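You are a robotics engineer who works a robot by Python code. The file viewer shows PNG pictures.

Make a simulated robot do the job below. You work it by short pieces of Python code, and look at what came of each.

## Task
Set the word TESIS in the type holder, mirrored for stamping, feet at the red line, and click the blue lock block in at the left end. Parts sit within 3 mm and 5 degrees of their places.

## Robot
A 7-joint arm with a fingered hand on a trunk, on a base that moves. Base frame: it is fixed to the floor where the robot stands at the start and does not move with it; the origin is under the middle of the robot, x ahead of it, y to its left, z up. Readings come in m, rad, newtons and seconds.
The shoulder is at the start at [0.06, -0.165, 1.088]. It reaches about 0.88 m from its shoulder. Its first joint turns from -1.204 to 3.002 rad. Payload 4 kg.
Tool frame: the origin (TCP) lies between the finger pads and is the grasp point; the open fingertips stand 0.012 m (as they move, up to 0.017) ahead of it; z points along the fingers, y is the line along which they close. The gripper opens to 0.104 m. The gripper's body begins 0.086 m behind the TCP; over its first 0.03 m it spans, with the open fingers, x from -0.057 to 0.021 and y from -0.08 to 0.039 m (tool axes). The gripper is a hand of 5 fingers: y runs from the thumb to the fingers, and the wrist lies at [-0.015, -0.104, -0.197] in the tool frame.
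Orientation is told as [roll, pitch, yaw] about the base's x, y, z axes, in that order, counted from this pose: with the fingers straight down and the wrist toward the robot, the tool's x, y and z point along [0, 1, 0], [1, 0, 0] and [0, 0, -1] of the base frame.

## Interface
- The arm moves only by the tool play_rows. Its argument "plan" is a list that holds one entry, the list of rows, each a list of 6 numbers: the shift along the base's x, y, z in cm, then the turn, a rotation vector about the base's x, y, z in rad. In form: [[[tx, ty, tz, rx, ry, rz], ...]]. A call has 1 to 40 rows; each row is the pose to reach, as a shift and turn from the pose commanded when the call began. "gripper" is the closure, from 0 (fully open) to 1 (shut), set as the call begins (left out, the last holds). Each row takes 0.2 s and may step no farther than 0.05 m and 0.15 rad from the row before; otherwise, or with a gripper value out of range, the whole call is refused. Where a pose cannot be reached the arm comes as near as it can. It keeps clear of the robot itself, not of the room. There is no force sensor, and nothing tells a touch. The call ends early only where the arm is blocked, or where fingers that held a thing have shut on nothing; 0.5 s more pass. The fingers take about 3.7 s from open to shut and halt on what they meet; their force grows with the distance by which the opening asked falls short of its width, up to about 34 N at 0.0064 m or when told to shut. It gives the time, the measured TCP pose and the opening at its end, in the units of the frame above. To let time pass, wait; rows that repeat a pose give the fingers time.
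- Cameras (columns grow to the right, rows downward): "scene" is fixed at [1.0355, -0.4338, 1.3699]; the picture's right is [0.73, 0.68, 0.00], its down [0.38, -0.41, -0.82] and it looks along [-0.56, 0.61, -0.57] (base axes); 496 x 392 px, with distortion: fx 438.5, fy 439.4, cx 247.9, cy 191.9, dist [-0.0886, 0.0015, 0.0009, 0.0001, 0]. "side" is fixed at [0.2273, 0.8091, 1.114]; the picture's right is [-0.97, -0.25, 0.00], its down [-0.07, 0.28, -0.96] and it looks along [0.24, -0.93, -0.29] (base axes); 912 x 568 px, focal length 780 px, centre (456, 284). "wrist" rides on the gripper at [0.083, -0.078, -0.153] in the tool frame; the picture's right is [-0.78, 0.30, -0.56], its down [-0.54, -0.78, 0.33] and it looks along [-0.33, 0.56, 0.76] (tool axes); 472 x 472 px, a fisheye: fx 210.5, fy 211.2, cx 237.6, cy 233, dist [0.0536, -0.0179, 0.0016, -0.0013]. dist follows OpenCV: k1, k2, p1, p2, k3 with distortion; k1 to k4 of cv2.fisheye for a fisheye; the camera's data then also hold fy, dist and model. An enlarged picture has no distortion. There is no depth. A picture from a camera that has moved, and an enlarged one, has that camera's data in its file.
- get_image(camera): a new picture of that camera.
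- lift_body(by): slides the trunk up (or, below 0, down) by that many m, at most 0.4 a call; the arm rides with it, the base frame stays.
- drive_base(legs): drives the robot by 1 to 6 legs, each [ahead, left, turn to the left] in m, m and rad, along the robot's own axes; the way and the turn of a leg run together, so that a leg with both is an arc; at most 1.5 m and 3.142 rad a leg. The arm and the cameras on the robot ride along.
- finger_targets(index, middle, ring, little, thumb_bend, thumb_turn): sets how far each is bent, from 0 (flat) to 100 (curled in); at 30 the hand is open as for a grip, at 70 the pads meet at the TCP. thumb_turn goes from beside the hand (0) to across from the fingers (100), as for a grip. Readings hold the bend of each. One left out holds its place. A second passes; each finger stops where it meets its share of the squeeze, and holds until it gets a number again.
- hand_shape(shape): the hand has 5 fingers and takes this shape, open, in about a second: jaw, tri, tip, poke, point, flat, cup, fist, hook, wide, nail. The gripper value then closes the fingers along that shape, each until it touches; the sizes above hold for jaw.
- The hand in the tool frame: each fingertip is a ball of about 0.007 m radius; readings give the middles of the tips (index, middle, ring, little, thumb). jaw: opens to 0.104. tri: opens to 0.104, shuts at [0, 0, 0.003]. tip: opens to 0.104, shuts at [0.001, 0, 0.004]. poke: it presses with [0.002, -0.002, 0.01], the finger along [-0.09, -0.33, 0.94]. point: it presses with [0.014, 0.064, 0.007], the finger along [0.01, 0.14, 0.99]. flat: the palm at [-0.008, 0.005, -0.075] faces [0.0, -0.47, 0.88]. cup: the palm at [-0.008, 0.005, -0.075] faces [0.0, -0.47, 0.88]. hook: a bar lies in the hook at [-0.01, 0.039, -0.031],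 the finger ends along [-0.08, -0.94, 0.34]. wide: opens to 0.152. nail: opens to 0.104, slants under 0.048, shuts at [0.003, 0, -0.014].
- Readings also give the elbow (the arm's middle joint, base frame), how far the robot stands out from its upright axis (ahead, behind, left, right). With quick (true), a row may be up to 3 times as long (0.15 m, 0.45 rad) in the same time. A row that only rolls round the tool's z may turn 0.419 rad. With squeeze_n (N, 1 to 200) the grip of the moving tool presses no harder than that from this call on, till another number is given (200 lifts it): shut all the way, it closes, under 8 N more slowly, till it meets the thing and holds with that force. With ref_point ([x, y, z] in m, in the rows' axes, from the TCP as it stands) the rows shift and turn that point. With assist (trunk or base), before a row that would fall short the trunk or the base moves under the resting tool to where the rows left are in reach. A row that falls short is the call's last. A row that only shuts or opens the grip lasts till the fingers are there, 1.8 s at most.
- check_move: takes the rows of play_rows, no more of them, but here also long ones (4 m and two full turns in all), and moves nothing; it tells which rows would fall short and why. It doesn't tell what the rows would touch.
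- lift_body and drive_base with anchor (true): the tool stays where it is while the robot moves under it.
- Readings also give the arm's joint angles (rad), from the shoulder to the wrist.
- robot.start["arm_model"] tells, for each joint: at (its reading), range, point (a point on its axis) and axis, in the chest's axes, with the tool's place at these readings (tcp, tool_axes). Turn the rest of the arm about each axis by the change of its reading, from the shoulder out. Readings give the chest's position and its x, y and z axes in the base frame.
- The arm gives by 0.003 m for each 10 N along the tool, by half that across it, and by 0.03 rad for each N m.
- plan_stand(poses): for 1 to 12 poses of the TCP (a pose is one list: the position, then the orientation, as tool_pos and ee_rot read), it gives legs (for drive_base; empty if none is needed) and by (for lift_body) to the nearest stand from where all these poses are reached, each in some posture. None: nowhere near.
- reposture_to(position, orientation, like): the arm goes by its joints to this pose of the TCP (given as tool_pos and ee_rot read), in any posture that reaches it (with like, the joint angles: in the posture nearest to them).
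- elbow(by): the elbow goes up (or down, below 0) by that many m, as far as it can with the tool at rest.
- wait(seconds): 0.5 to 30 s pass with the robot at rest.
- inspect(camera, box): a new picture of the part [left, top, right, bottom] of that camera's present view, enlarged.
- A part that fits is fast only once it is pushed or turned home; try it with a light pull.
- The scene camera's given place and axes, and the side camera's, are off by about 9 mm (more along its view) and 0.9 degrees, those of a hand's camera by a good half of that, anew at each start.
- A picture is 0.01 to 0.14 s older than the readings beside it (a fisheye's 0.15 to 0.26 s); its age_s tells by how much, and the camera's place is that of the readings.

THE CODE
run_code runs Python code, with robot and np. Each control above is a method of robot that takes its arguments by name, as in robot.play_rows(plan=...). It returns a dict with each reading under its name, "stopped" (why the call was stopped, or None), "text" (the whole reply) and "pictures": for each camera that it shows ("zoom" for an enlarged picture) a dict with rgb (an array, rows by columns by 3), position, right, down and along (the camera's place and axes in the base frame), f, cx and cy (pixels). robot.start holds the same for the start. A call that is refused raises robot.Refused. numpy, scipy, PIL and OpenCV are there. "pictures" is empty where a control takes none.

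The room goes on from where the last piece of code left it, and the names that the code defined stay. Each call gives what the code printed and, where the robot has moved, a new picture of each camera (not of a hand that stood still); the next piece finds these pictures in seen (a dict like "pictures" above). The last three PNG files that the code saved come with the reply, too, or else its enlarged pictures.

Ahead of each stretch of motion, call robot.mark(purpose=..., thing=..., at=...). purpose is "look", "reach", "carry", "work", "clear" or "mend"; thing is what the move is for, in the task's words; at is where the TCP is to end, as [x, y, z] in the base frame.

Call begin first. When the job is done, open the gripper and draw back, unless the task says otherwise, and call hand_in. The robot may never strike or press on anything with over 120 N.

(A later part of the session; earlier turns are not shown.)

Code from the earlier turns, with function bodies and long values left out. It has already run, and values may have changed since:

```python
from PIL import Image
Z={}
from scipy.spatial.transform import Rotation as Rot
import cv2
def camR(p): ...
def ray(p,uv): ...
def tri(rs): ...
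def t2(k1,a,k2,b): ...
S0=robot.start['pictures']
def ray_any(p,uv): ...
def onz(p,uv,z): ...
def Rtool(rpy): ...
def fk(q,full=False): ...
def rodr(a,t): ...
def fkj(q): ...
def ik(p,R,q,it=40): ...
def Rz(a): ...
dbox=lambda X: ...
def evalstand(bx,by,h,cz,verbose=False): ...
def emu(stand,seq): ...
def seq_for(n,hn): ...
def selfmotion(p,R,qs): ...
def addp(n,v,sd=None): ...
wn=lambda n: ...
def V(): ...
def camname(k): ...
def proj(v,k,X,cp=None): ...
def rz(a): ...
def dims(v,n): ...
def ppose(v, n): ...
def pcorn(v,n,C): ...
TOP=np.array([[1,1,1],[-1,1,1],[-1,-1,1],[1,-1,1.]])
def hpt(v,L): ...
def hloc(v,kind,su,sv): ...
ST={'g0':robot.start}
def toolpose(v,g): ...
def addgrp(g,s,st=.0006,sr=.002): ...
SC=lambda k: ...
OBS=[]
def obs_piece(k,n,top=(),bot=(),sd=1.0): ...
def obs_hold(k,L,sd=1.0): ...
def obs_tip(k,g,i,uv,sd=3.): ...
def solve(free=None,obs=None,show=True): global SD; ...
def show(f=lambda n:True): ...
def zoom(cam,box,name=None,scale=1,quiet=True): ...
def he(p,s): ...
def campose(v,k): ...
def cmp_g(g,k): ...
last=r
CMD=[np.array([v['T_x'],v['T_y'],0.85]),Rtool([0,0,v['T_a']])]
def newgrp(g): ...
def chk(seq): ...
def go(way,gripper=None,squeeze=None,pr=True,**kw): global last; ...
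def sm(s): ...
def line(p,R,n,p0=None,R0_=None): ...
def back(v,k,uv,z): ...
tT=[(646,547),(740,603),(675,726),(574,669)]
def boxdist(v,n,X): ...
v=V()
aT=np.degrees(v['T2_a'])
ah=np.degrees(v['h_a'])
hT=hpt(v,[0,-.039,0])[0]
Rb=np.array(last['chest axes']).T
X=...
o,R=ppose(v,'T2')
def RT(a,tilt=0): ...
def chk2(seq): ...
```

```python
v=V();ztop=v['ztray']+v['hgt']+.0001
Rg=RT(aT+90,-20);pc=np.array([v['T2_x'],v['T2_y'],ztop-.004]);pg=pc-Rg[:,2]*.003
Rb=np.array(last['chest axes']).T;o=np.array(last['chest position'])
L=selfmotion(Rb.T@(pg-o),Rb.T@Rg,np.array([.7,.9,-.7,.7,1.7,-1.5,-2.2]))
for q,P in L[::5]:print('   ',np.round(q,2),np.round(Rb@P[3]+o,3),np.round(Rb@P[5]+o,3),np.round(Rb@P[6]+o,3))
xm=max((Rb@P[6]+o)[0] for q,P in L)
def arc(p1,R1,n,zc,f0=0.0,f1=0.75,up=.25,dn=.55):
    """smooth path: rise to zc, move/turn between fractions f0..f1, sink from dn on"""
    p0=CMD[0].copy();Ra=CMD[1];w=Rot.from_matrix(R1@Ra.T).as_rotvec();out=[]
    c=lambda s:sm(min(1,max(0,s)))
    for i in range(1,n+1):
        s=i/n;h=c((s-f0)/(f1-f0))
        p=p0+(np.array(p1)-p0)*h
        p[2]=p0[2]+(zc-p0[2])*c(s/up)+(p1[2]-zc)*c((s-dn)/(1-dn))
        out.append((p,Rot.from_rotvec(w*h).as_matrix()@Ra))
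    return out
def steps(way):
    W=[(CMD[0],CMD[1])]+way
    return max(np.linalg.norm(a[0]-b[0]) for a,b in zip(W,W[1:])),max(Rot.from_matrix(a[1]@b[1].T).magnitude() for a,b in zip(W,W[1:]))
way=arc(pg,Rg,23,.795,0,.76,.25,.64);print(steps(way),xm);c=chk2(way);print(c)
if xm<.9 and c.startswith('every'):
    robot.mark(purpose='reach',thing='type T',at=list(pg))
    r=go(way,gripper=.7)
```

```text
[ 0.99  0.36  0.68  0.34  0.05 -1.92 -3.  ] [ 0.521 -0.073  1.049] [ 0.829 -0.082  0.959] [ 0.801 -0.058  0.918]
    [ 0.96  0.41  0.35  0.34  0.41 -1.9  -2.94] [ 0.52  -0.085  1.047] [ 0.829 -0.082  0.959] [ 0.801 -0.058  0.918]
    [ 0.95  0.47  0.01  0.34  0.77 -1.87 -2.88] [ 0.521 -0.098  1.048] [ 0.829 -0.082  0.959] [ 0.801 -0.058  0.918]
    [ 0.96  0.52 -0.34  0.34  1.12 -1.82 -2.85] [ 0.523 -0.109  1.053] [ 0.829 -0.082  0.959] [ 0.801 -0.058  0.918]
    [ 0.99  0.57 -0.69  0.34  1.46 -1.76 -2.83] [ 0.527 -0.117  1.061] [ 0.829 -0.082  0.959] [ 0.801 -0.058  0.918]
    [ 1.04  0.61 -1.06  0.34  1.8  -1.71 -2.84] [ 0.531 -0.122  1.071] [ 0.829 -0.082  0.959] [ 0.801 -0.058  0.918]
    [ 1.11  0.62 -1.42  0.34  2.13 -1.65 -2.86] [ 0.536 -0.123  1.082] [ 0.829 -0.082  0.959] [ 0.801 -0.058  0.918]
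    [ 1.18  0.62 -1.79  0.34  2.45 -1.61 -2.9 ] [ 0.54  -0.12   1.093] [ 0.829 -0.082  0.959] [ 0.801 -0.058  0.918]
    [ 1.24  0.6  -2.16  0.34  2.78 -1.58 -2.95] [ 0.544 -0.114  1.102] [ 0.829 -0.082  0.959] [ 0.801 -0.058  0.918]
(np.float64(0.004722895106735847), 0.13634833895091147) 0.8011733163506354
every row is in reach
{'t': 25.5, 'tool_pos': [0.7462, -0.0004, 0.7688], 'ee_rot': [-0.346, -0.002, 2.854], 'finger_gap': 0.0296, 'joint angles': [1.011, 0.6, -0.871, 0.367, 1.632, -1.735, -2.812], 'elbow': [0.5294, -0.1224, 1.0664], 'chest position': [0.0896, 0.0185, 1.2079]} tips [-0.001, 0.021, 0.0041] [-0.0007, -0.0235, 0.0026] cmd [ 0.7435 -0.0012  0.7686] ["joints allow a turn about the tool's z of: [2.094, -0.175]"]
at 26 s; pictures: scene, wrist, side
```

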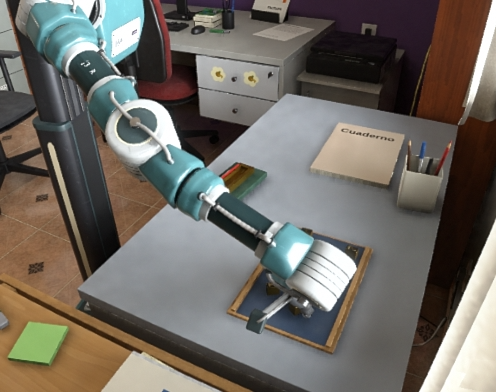

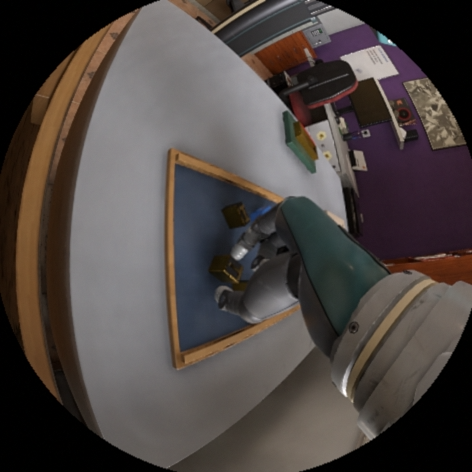

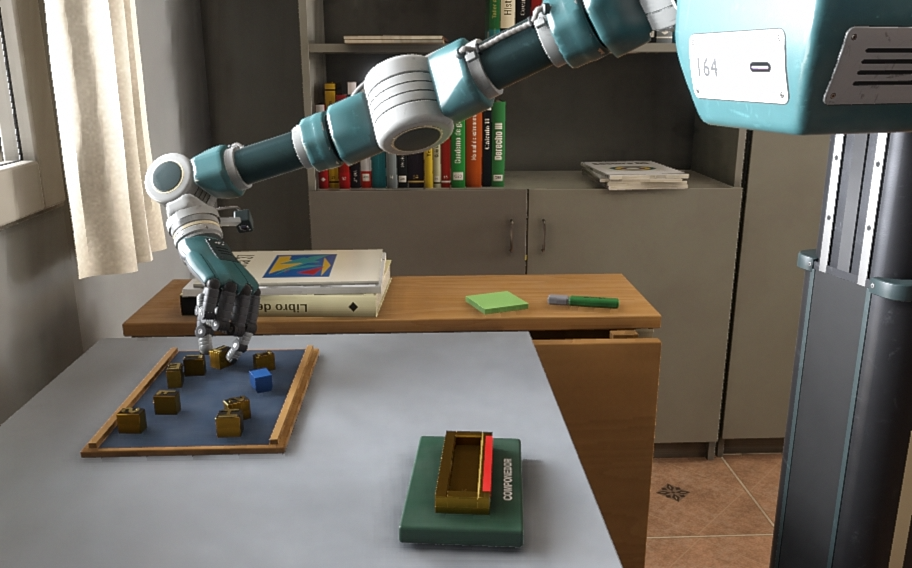

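```python
def proj_raw(v,cam,X,g=None):
    k={'scene':'sc_t1','side':'sd_t1'}.get(cam)
    if cam=='wrist': Z['wtmp']={'grp':g};k='wtmp'
    o,R=campose(v,k);Y=(np.atleast_2d(X)-o)@R;p=S0[cam]
    K=np.array([[p['f'],0,p['cx']],[0,p.get('fy',p['f']),p['cy']],[0,0,1]])
    if cam=='wrist':return cv2.fisheye.projectPoints(Y[None],np.zeros(3),np.zeros(3),K,np.array(p['dist']))[0].reshape(-1,2)
    return cv2.projectPoints(Y,np.zeros(3),np.zeros(3),K,np.array(p.get('dist',np.zeros(5))))[0].reshape(-1,2)
def shot(cam,key,X,g=None,w=None):
    u=proj_raw(V(),cam,X,g)[0]
    hw=np.array({'scene':(41.5,32.5),'side':(76,47.5),'wrist':(42,42)}[cam])*(w or 1)
    Z[key]=zoom(cam,[u[0]-hw[0],u[1]-hw[1],u[0]+hw[0],u[1]+hw[1]]);Z[key]['grp']=g
def box_edges(v,n,o):
    c,R=ppose(v,n);d=dims(v,n);l=(o-c)@R
    vis={(0,1):l[0]>d[0]/2,(0,-1):l[0]<-d[0]/2,(1,1):l[1]>d[1]/2,(1,-1):l[1]<-d[1]/2,(2,1):l[2]>d[2],(2,0):l[2]<0}
    E=[];vals={0:(-1,1),1:(-1,1),2:(0,1)}
    for ax in range(3):
        a,b=[i for i in range(3) if i!=ax]
        for sa in vals[a]:
            for sb in vals[b]:
                nv=int(vis[(a,sa)])+int(vis[(b,sb)])
                if nv:
                    P=np.zeros((2,3));P[:,a]=sa;P[:,b]=sb;P[:,ax]=vals[ax];E.append((P,nv))
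    return E
def overlay(k,fn,pieces=(),hold=False,tips=True,dots=True):
    v=V();s=SC(k);im=np.array(Image.fromarray(Z[k]['rgb']).resize((Z[k]['rgb'].shape[1]*s,Z[k]['rgb'].shape[0]*s),Image.BICUBIC))
    im=(255*(im/255.)**.75).astype(np.uint8)
    cp=campose(v,k);I=lambda u:tuple(int(round(x)) for x in (u*s-.5)*16)
    def dot(X,col):
        for u in proj(v,k,X,cp):
            if np.abs(u).max()<3000:cv2.circle(im,I(u),28,col,-1,cv2.LINE_AA,4)
    for n in pieces:
        for P,nv in box_edges(v,n,cp[0]):dot(pcorn(v,n,P),(0,255,0))
    if hold:
        dot(hpt(v,[hloc(v,kk,a,b) for kk in('o','c','ri') for a in(1,-1) for b in(1,-1)]),(0,255,255))
    g=Z[k].get('grp')
    if tips and g:
        p,R=toolpose(v,g)
        for i in(0,4):dot(p+R@np.array(ST[g]['fingertips'][i]),(255,0,0))
    Image.fromarray(im).save(fn)
newgrp('g4');v=V();X=pcorn(v,'T2',[0,0,.7])[0]
shot('wrist','w4a',X,'g4',1.2);shot('side','sd_g4',X,'g4');shot('scene','sc_g4',X,'g4')
overlay('w4a','a.png',['T2']);overlay('sd_g4','b.png',['T2']);overlay('sc_g4','c.png',['T2'])
```

```text
cam-vs-reading [ 0.0222 -0.233  -0.2797] [ 0.4077 -0.005  -0.1165] [-0.9686 -0.5486  3.0549] cmd-vs-reading [-2.6599 -0.816  -0.1983] [ 2.3758 -2.7848  2.2309]
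at 26 s; pictures: a.png, b.png, c.png
```

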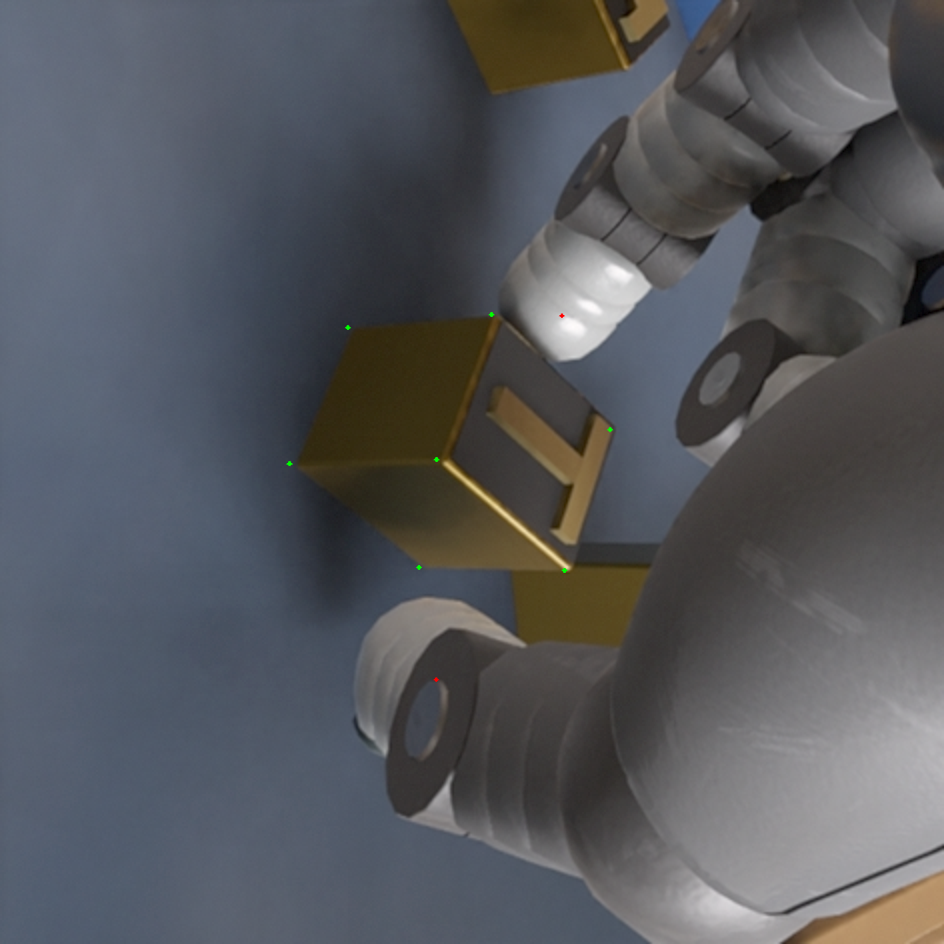

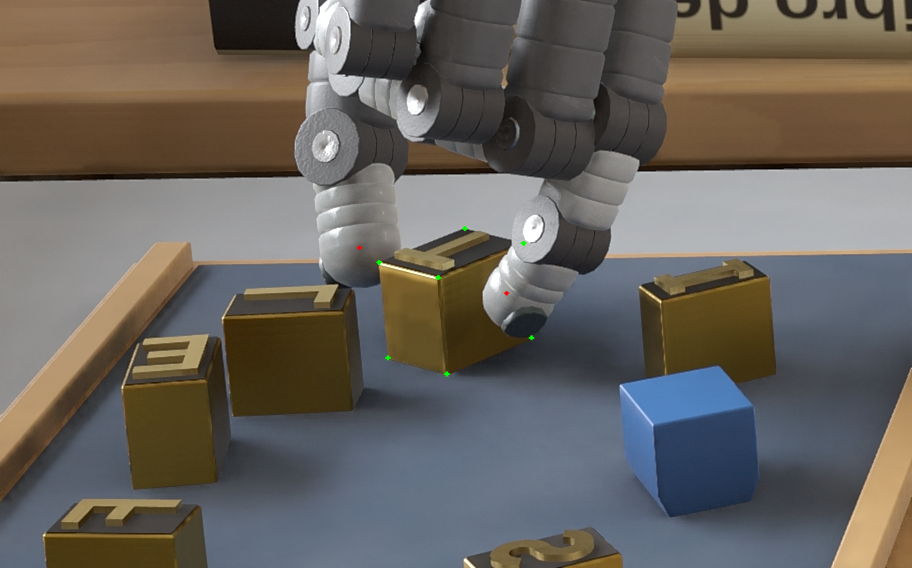

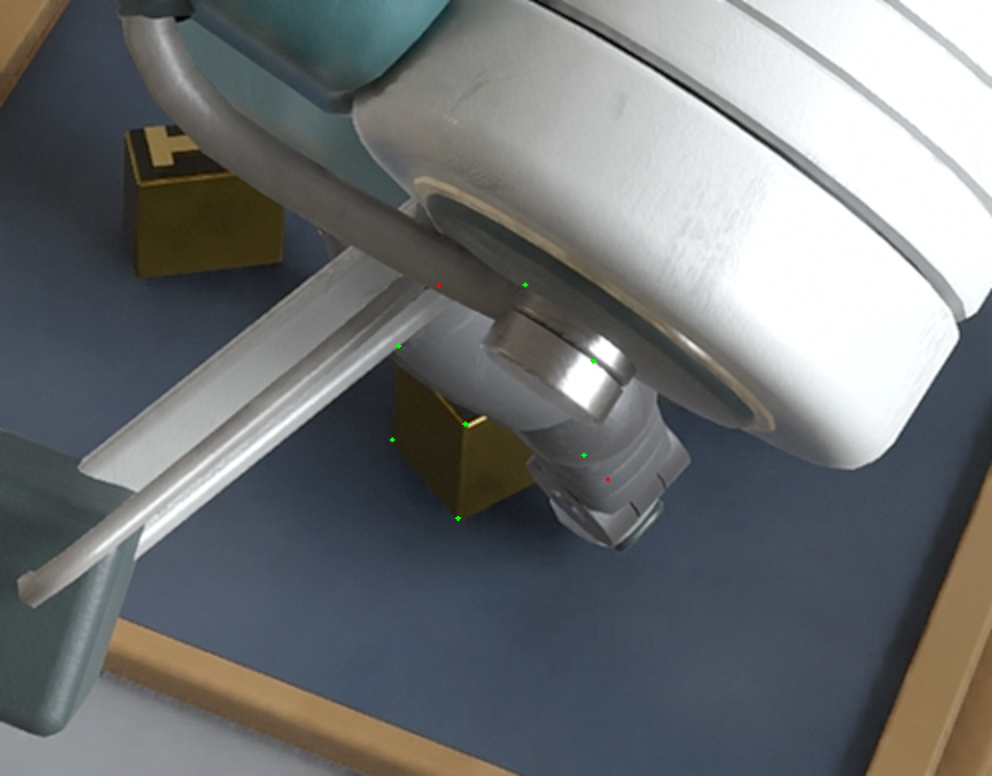

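```python
obs_piece('w4a','T2',[(498,315),(615,428),(570,572),(443,461)],[(351,328),(295,464),(422,568)],1.)
obs_tip('sd_g4','g4',4,(360,249),3);obs_tip('sd_g4','g4',0,(516,297),3);obs_tip('w4a','g4',0,(556,303),3)
solve(show=False);show(lambda n:n[:2] in('g4','wr','T2','h_','zt','le','hg'))
def intool(g,X):
    p,R=toolpose(V(),g);return (np.array(X)-p)@R
v=V();pc=np.array([v['T2_x'],v['T2_y'],v['ztray']+v['hgt']-.004]);d=intool('g4',pc)-np.array([-.001,-.0007,.0035]);print(d*1e3)
pn=CMD[0]+CMD[1]@d
r=go(line(pn,CMD[1],2)+[(pn,CMD[1])]*4,gripper=1,squeeze=12)
```

```text
wrist_t0 9.02±0.38; wrist_r0 -0.33±0.09°; wrist_t1 -2.17±0.41; wrist_r1 -0.44±0.08°; wrist_t2 -8.49±0.37; wrist_r2 0.12±0.09°; len 23.59±0.05; lenB 23.57±0.15; hgt 21.39±0.06; hgtB 19.22±0.12; ztray 748.50±0.36; h_x 375.21±0.63; h_y 211.83±0.74; h_a 10.76±0.10°; h_z 776.09±0.39; h_W 44.61±0.11; h_L 117.74±0.26; h_H 15.74±0.14; T2_x 743.91±0.30; T2_y -0.29±0.31; T2_a 73.68±0.24°; g4_t0 -0.12±0.33; g4_r0 0.01±0.07°; g4_t1 -0.30±0.37; g4_r1 -0.00±0.07°; g4_t2 -0.39±0.35; g4_r2 0.00±0.07°
[ 2.0196  2.9948 -1.2583]
{'t': 27.8, 'tool_pos': [0.7408, -0.0042, 0.7699], 'ee_rot': [-0.346, -0.002, 2.854], 'finger_gap': 0.0128, 'joint angles': [0.976, 0.635, -0.857, 0.456, 1.644, -1.73, -2.768], 'elbow': [0.525, -0.1374, 1.0603], 'chest position': [0.0897, 0.0185, 1.2079]} tips [0.0013, 0.0127, 0.0039] [-0.0006, -0.015, 0.0033] cmd [ 0.74   -0.0026  0.7691] ["joints allow a turn about the tool's z of: [2.094, -0.349]"]
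at 28 s; pictures: scene, wrist, side
```

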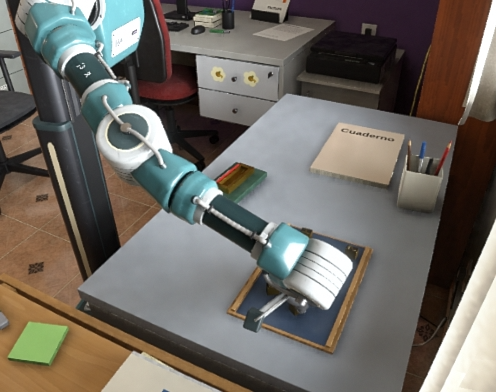

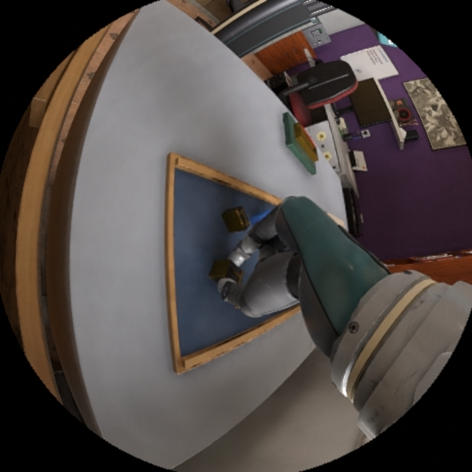

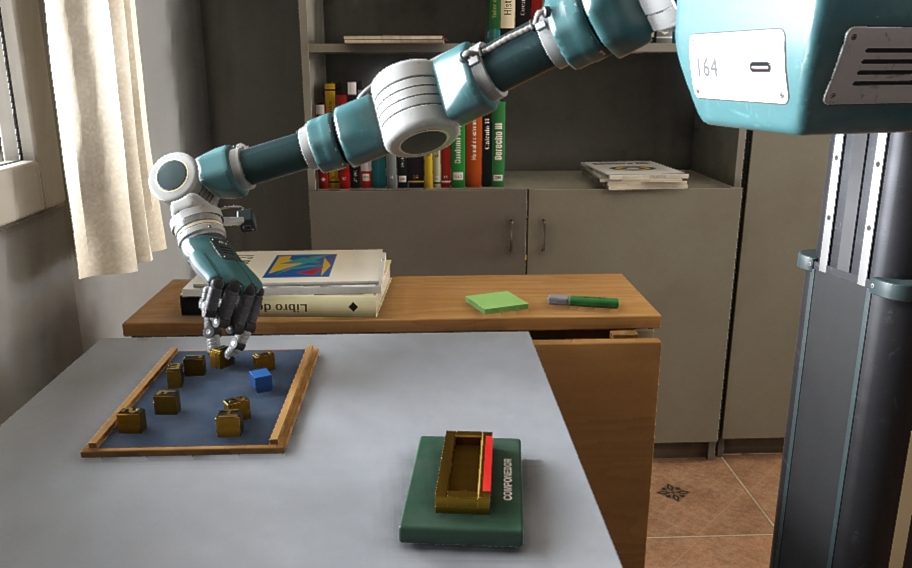

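```python
newgrp('g5');v=V();X=pcorn(v,'T2',[0,0,.7])[0]
shot('wrist','w5a',X,'g5',1.0);shot('side','sd_g5',X,'g5')
overlay('w5a','a.png',['T2']);overlay('sd_g5','b.png',['T2']);print(last['text'])
```

```text
cam-vs-reading [ 1.6953  2.6938 -0.719 ] [ 1.6077  2.595  -0.8165] [ 1.273  -2.3691  1.2581] cmd-vs-reading [-0.789   1.5931 -0.8067] [ 2.3758 -2.7848  2.2309]
t: 27.8
tool_pos: [0.7408, -0.0042, 0.7699]
ee_rot: [-0.346, -0.002, 2.854]
finger_gap: 0.0128
shape: tip
bend: [65.0, 100.0, 100.0, 100.0, 64.0, 100.0]
fingertips: [[0.0013, 0.0127, 0.0039], [-0.0079, -0.0022, -0.0579], [-0.0249, -0.0063, -0.0639], [-0.0369, -0.0067, -0.0691], [-0.0006, -0.015, 0.0033]]
joint angles: [0.976, 0.635, -0.857, 0.456, 1.644, -1.73, -2.768]
elbow: [0.525, -0.1374, 1.0603]
joints allow a turn about the tool's z of: [2.094, -0.349]
trunk travel left (down, up): [-0.703, 0.207]
robot x, y, heading: [0.0849, 0.0234, 0.525]
stands out: [0.648, 0.24, 0.24, 0.516]
chest position: [0.0897, 0.0185, 1.2079]
chest axes: [[0.8669, 0.4984, -0.003], [-0.4984, 0.8669, 0.0033], [0.0042, -0.0014, 1.0]]
at 28 s; pictures: a.png, b.png
```

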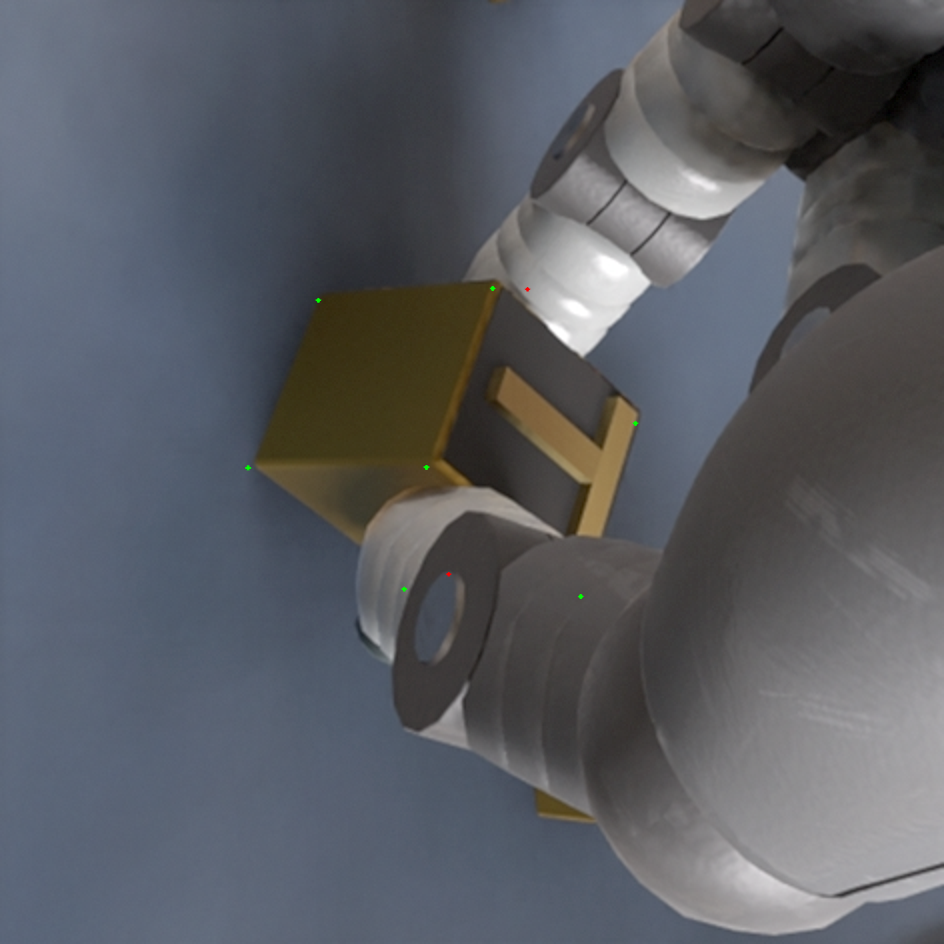

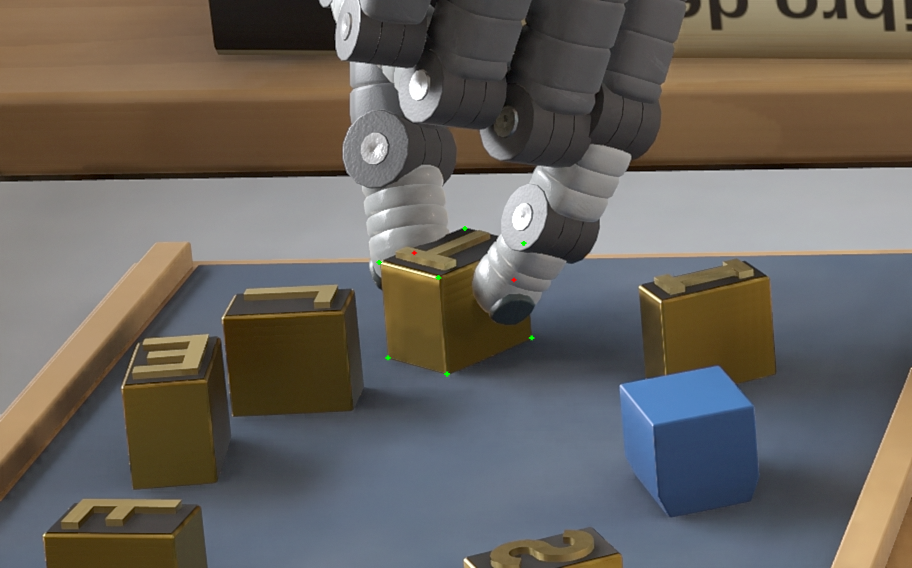

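```python
obs_piece('w5a','T2',[(499,280),(640,412),(438,461)],[(322,295),(255,465)],1.)
solve(free=lambda n:n[:3]=='g5_',obs=OBS[-1:]);show(lambda n:n[:3]=='g5_')
def inhand(g,n):
    v=V();p,R=toolpose(v,g);o,Rp=ppose(v,n);return R.T@(o-p),R.T@Rp
def tool_for(ih,o,Rp):
    R=Rp@ih[1].T;return np.array(o)-R@ih[0],R
ih=inhand('g5','T2');print(ih)
v=V()
ph,Rh=tool_for(ih,hpt(v,[0,-.0385,.005])[0],rz(v['h_a']))
way=arc(ph,Rh,22,.835,.1,.88,.3,.68);print(steps(way),ph);c=chk2(way);print(c)
if c.startswith('every'):
    robot.mark(purpose='carry',thing='type T',at=list(ph-[0,0,.0145]))
    r=go(way)
    newgrp('g6');v=V();X=hpt(v,[0,-.0385,.008])[0]
    def heldpiece(n,g,ih):
        p,R=toolpose(V(),g);o=p+R@ih[0];Rp=R@ih[1];a=np.arctan2(Rp[1,0],Rp[0,0]);w=Rot.from_matrix(rz(a).T@Rp).as_rotvec()
        for s,x,sd in zip(('x','y','z','a','rx','ry'),(*o,a,w[0],w[1]),(.003,.003,.003,.08,.08,.08)):addp(n+'_'+s,x,sd)
    heldpiece('T6','g6',ih)
    shot('wrist','w6a',X,'g6',1.4);shot('side','sd_g6',X-[0,0,.008],'g6');shot('scene','sc_g6',X,'g6')
    overlay('w6a','a.png',['T6'],True);overlay('sd_g6','b.png',['T6'],True);overlay('sc_g6','c.png',['T6'],True)
```

```text
T2/w5a 1.3
g5_t0 0.62±0.12; g5_r0 0.01±0.07°; g5_t1 -0.19±0.34; g5_r1 0.03±0.07°; g5_t2 -0.45±0.32; g5_r2 -0.03±0.07°
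(array([ 0.0038, -0.0009,  0.0206]), array([[-0.9404,  0.0029, -0.3401],
       [ 0.0025,  1.    ,  0.0015],
       [ 0.3401,  0.0006, -0.9404]]))
(np.float64(0.03507432085626466), 0.09596021604344986) [0.3789 0.1742 0.8017]
every row is in reach
{'t': 33.2, 'tool_pos': [0.3796, 0.174, 0.8022], 'ee_rot': [-0.346, 0.002, 1.761], 'finger_gap': 0.0128, 'joint angles': [0.14, 0.723, -0.939, 2.344, 0.286, -1.094, -0.169], 'elbow': [0.3677, -0.2547, 0.9438], 'chest position': [0.0884, 0.0174, 1.2083]} tips [0.0013, 0.0127, 0.0039] [-0.0006, -0.015, 0.0033] cmd [0.3789 0.1742 0.8017] ["joints allow a turn about the tool's z of: [1.396, -4.538]"]
cam-vs-reading [0.4414 0.0419 0.1637] [ 0.3964 -0.0123  0.0723] [ 0.3243 -0.5185  0.1476] cmd-vs-reading [-0.7484  0.2414 -0.4594] [ 3.6415 -0.3065 -4.9667]
at 33 s; pictures: scene, wrist, side, a.png, b.png, c.png
```

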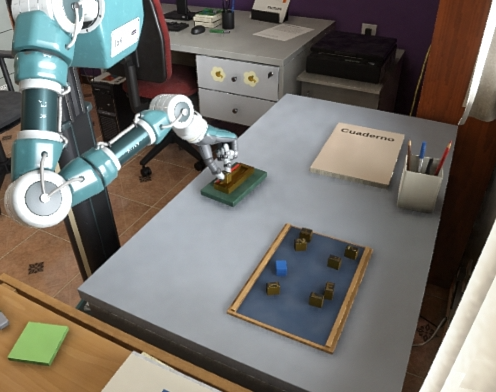

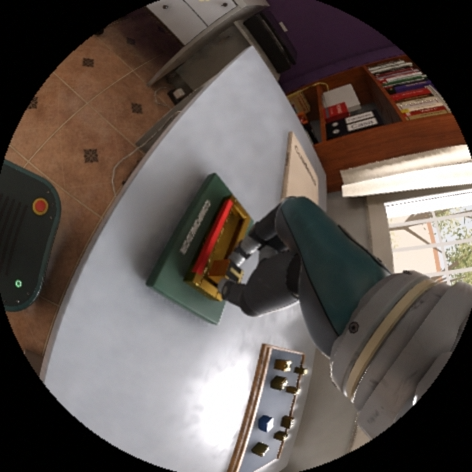

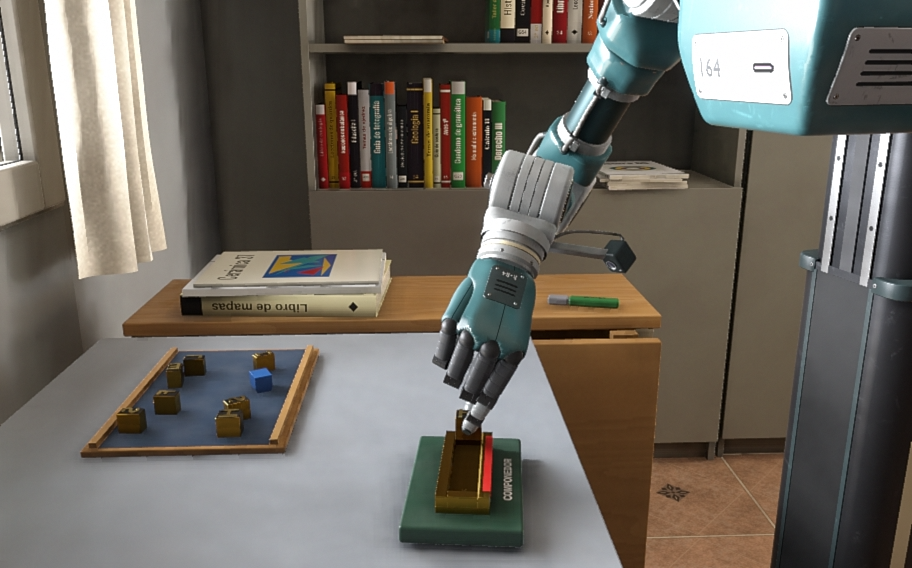

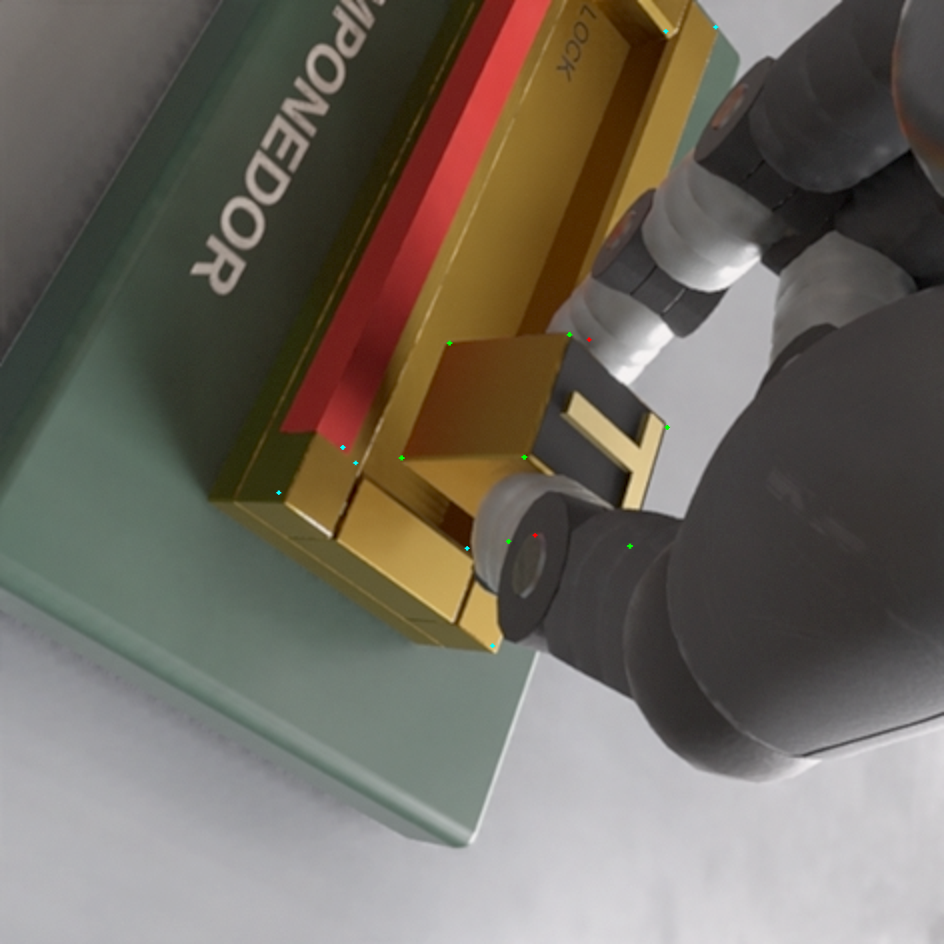

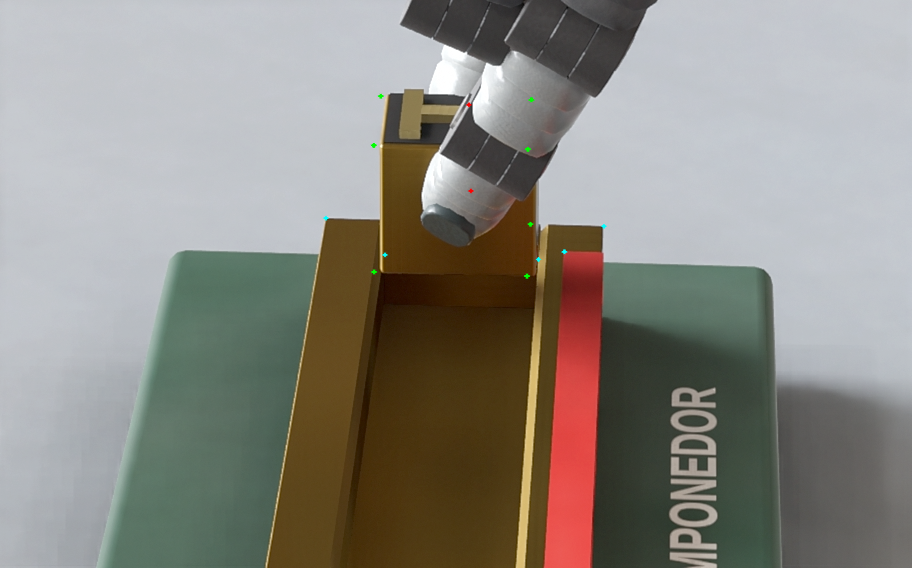

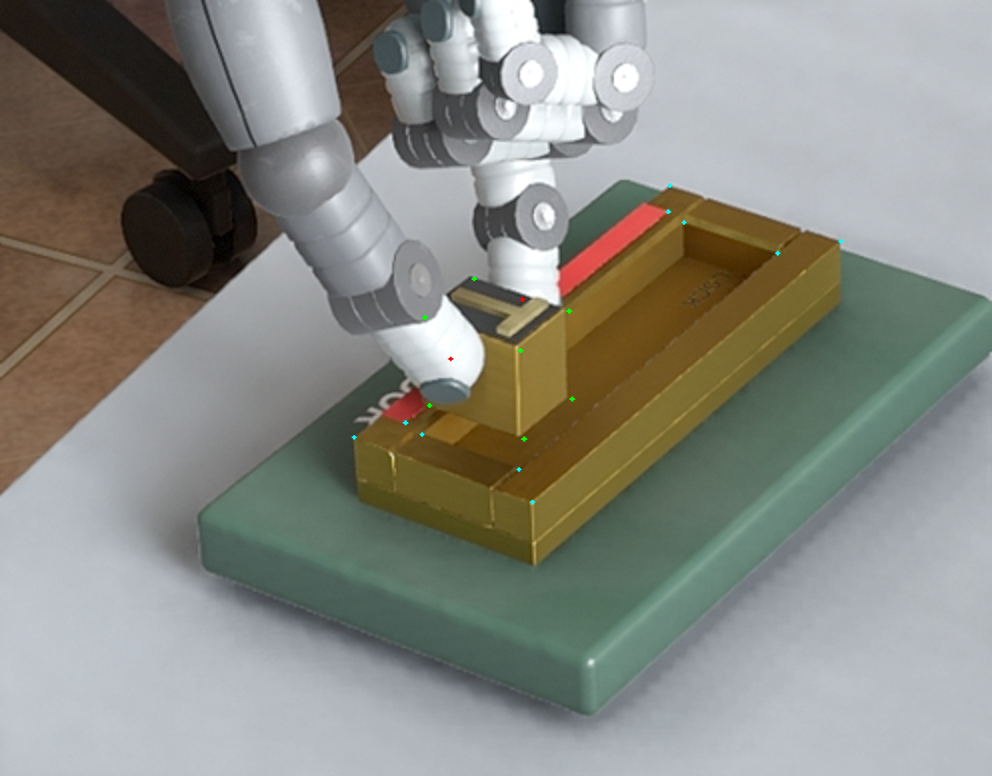

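```python
obs_hold('w6a',[('o',-1,-1,(285,503)),('ob',-1,-1,(208,499)),('om',-1,-1,(234,500)),('o',1,-1,(496,653)),('ro',0,-1,(316,431)),('ri',0,-1,(347,455)),('o',1,1,(718,29)),('f',1,1,(630,43)),('c',1,1,(668,36)),('et',-1,-1,(365,477))],1.)
obs_piece('w6a','T6',[(570,334),(667,427),(525,457)],[(449,343),(402,458)],.8)
obs_piece('sd_g6','T6',[(388,94),(381,143)],[(381,272),(534,276)],1.2)
obs_piece('sc_g6','T6',[(472,276),(564,307),(516,346)],[(519,435),(567,395)],.8)
solve(show=False);show(lambda n:n[:2] in('g6','wr','T6','h_','zt','le','hg','s_','ch','w_'))
def inholder(n):
    v=V();o,R=ppose(v,n);Rh=rz(v['h_a']);l=(o-hpt(v,[0,0,0])[0])@Rh
    print(n,'in holder mm',l*1e3,'rot deg',np.degrees(Rot.from_matrix(Rh.T@R).as_rotvec()));return l
inholder('T6');print(inhand('g6','T6'),ih)
```

```text
wrist_t0 8.80±0.35; wrist_r0 -0.37±0.08°; wrist_t1 -2.28±0.39; wrist_r1 -0.40±0.07°; wrist_t2 -8.41±0.34; wrist_r2 0.16±0.07°; w_T 17.47±0.07; w_E 15.53±0.12; w_S 14.44±0.12; w_I 11.44±0.12; w_B 19.74±0.12; w_L 12.89±0.13; w_F 13.66±0.16; w_H 18.51±0.18; len 23.55±0.04; lenB 23.54±0.15; hgt 21.38±0.06; hgtB 19.21±0.11; ztray 748.77±0.31; h_x 375.65±0.44; h_y 211.59±0.48; h_a 10.77±0.08°; h_z 776.38±0.34; h_W 44.50±0.10; h_L 117.76±0.21; h_H 15.64±0.13; s_W 24.29±0.12; s_L 98.22±0.19; s_D 9.89±0.11; ch 1.22±0.11; g6_t0 -0.40±0.40; g6_r0 0.00±0.06°; g6_t1 0.18±0.41; g6_r1 0.01±0.07°; g6_t2 0.01±0.36; g6_r2 -0.04±0.06°; T6_x 382.56±0.42; T6_y 173.47±0.47; T6_z 782.14±0.34; T6_a 10.79±0.33°; T6_rx -0.41±0.39°; T6_ry -0.21±0.29°
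T6 in holder mm [ -0.3396 -38.736    5.753 ] rot deg [-0.4077 -0.2133  0.0178]
(array([ 0.004 , -0.0013,  0.0199]), array([[-0.9419,  0.0005, -0.3358],
       [-0.0014,  1.    ,  0.0053],
       [ 0.3358,  0.0055, -0.9419]])) (array([ 0.0038, -0.0009,  0.0206]), array([[-0.9404,  0.0029, -0.3401],
       [ 0.0025,  1.    ,  0.0015],
       [ 0.3401,  0.0006, -0.9404]]))
at 33 s; pictures: none, as the robot has not moved
```

```python
def insert(n,vin,vend,zend,zmid=-.003,n1=5,n2=4,rot=True):
    v=V();o,Rp=ppose(v,n);Rh=rz(v['h_a']);l0=(o-hpt(v,[0,0,0])[0])@Rh
    w=Rot.from_matrix(Rh@Rp.T).as_rotvec()*(1 if rot else 0);way=[];c=lambda s:sm(min(1,max(0,s)))
    N=n1+n2
    for i in range(1,N+1):
        s=i/N;z=l0[2]+(zend-l0[2])*(.5*c(s)+.5*s)
        a=c(i/2);b=c((zmid-z)/(zmid-zend)) if zend<zmid else 0
        l=np.array([l0[0]*(1-a),l0[1]+(vin-l0[1])*a+(vend-vin)*b,z]);dR=Rot.from_rotvec(w*a).as_matrix()
        way.append((hpt(v,l)[0]+dR@(CMD[0]-o),dR@CMD[1]))
    return way
r=go(insert('T6',-.0390,-.0400,-.0093))
ih=inhand('g6','T6')
def look(g,n,ih=None,X=None,others=(),wz=1.2):
    newgrp(g)
    if ih is not None:heldpiece(n,g,ih)
    if X is None:X=pcorn(V(),n,[0,0,.4])[0]
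    shot('wrist','w_'+g,X,g,wz);shot('side','sd_'+g,X,g);shot('scene','sc_'+g,X,g)
    for k,f in(('w_','a'),('sd_','b'),('sc_','c')):overlay(k+g,f+'.png',[n,*others],True)
look('g7','T7',ih);inholder('T7')
```

```text
{'t': 35.3, 'tool_pos': [0.3788, 0.1726, 0.788], 'ee_rot': [-0.341, -0.007, 1.762], 'finger_gap': 0.0127, 'joint angles': [0.119, 0.731, -0.942, 2.309, 0.278, -1.035, -0.175], 'elbow': [0.362, -0.26, 0.9469], 'chest position': [0.088, 0.0174, 1.2084]} tips [0.0016, 0.0129, 0.0046] [-0.0002, -0.0148, 0.0019] cmd [0.3795 0.1729 0.7867] ["joints allow a turn about the tool's z of: [1.396, -4.363]"]
cam-vs-reading [ 2.1891 -0.0649  0.9213] [1.9305 0.1123 0.8255] [ 0.6273 -0.2846 -2.2195] cmd-vs-reading [ 0.7194  0.3408 -1.2898] [ 2.0158 -1.8942 -6.3137]
T7 in holder mm [ -0.4855 -40.1461  -8.1761] rot deg [0.1134 0.0724 0.0448]
at 35 s; pictures: scene, wrist, side, a.png, b.png, c.png
```

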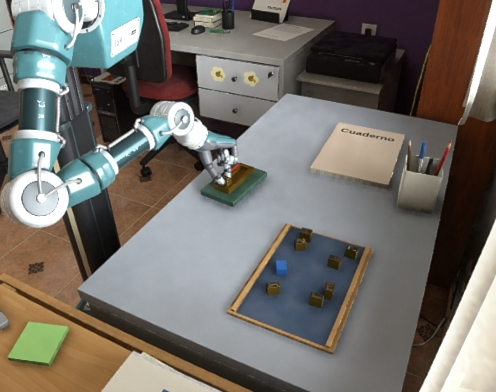

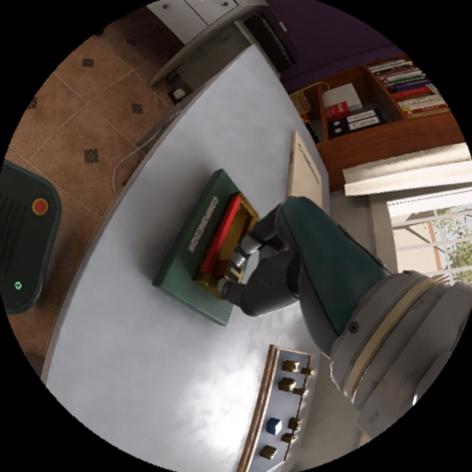

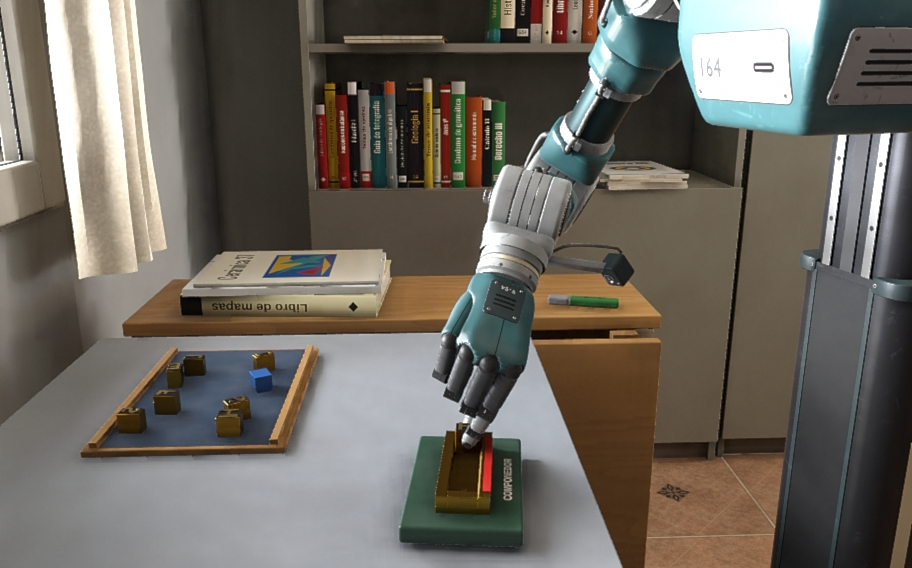

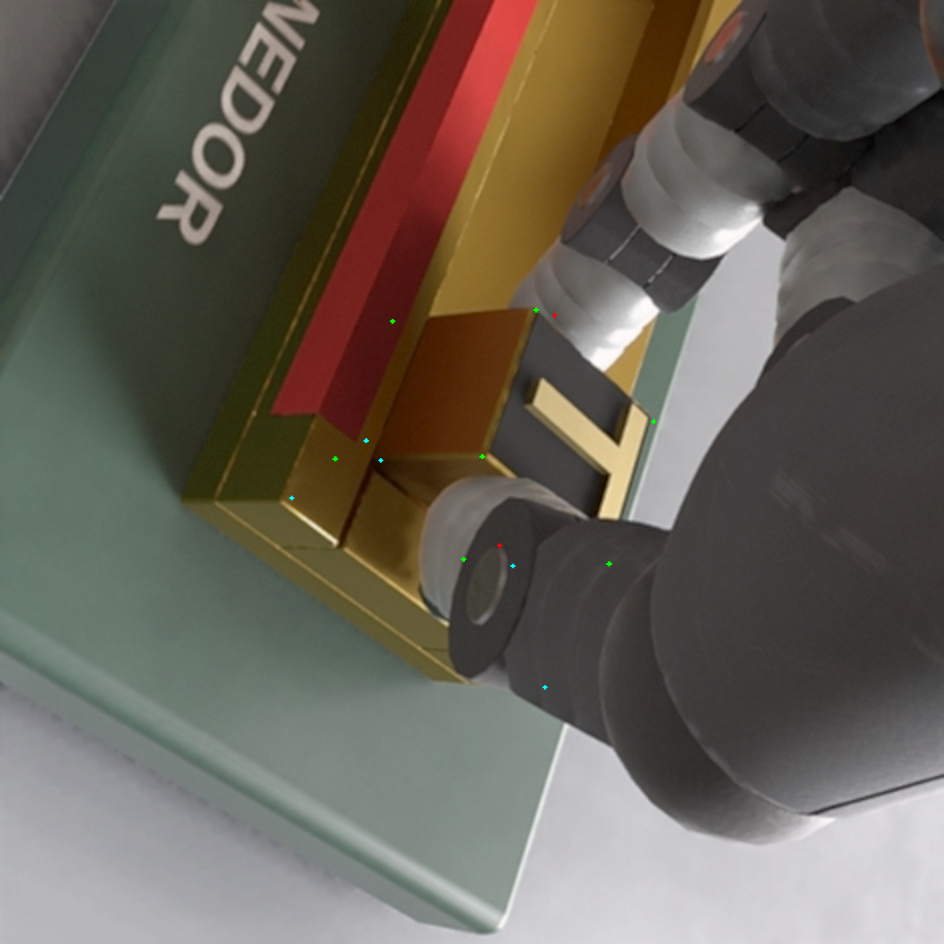

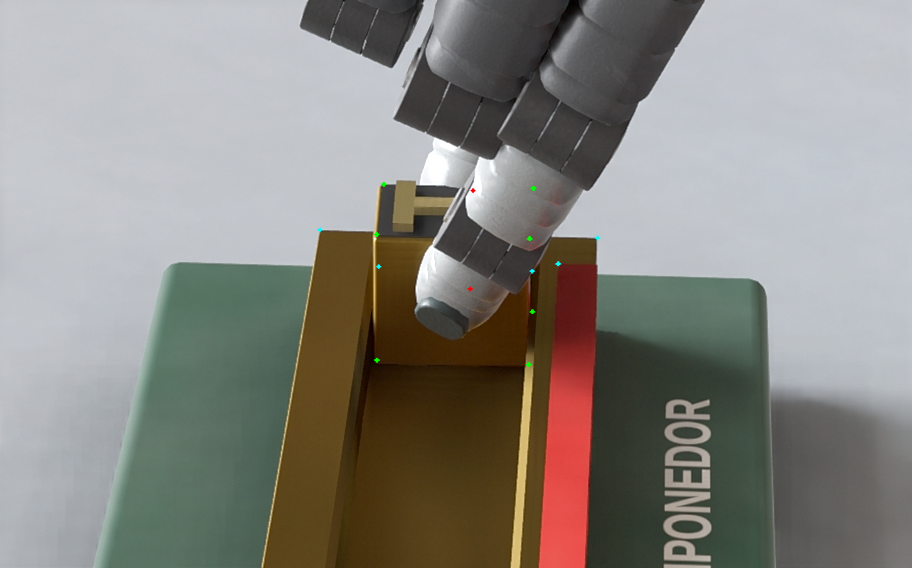

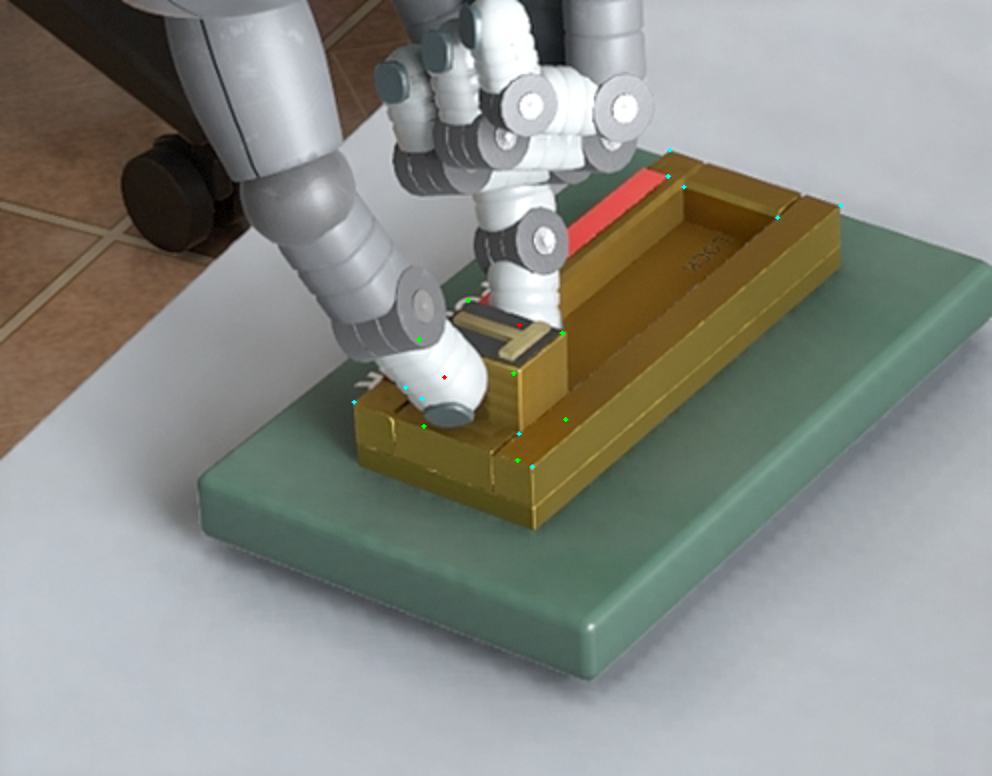

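```python
def fitlocal(g,n,k0):
    solve(free=lambda s:s.startswith(g+'_') or s.startswith(n+'_'),obs=OBS[k0:]);return inholder(n)
k0=len(OBS)
obs_hold('w_g7',[('o',-1,-1,(282,501)),('ob',-1,-1,(181,497)),('om',-1,-1,(215,499)),('ro',0,-1,(319,413)),('ri',0,-1,(358,442))],1.)
obs_piece('w_g7','T7',[(535,308),(650,418),(485,454)],[],.8)
obs_piece('sd_g7','T7',[(381,184),(374,235)],[(375,363),(527,367)],1.2)
obs_piece('sc_g7','T7',[(473,300),(565,331),(518,370)],[],.8)
fitlocal('g7','T7',k0)
```

```text
hold/w_g7 0.7; T7/w_g7 0.6; T7/sd_g7 1.2; T7/sc_g7 0.5
T7 in holder mm [ -0.1671 -39.6867  -7.8975] rot deg [-0.8785  0.4161  0.2142]
at 35 s; pictures: none, as the robot has not moved
```

```python
v=V();Rh=rz(v['h_a'])
r=go(line(CMD[0]+Rh@np.array([0,-.0002,-.0018]),CMD[1],2),pr=False)
def grasp_pose(n,depth=.0042,voff=0,tilt=0):
    v=V();o,R=ppose(v,n);Rg=RT(np.degrees(v[n+'_a']),tilt)
    pc=o+R@np.array([0,voff,dims(v,n)[2]-depth]);return pc-Rg@np.array([0,-.0007,.0034]),Rg
def release_and_reach(thing0,n,thing,voff=0,grip=.65,nrow=22):
    robot.mark(purpose='clear',thing=thing0,at=list(CMD[0]+[0,0,.03]))
    pg,Rg=grasp_pose(n,voff=voff)
    r=go([(CMD[0].copy(),CMD[1])],gripper=grip)
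    if r['stopped']:return
    way=arc(pg+[0,0,.018],Rg,nrow,.83,.14,.92,.28,.68);c=chk2(way);print(steps(way),c)
    if c.startswith('every'):
        robot.mark(purpose='reach',thing=thing,at=list(pg));go(way)
release_and_reach('type T','E','type E',.002)
v=V();X=hpt(v,[0,-.04,0])[0]
addp('T@_x',X[0]);addp('T@_y',X[1]);addp('T@_a',v['h_a'],.03)
look('g8','E',others=['L'],wz=1.5)
shot('scene','sc_T@',X);overlay('sc_T@','c.png',['T@'],True)
```

```text
{'t': 37.5, 'tool_pos': [0.3799, 0.1729, 0.7839], 'ee_rot': [-0.341, -0.006, 1.758], 'finger_gap': 0.04, 'joint angles': [0.117, 0.73, -0.944, 2.299, 0.274, -1.028, -0.176], 'elbow': [0.364, -0.2572, 0.9469], 'chest position': [0.0862, 0.0183, 1.2074]} tips [-0.0006, 0.0261, 0.0033] [0.0006, -0.0273, 0.0024] cmd [0.3796 0.1727 0.7849] ["joints allow a turn about the tool's z of: [1.396, -4.363]"]
(np.float64(0.035069037611562964), 0.2500058278653607) every row is in reach
Traceback (most recent call last):
  File "code35", line 15, in <module>
    release_and_reach('type T','E','type E',.002)
    ~~~~~~~~~~~~~~~~~^^^^^^^^^^^^^^^^^^^^^^^^^^^^
  File "code35", line 14, in release_and_reach
    robot.mark(purpose='reach',thing=thing,at=list(pg));go(way)
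                                                        ~~^^^^^
  File "code22", line 14, in go
    r=robot.play_rows(**a);last=r
Refused: row 7 steps farther than a row can; nothing moved
at 38 s; pictures: scene, wrist, side
```

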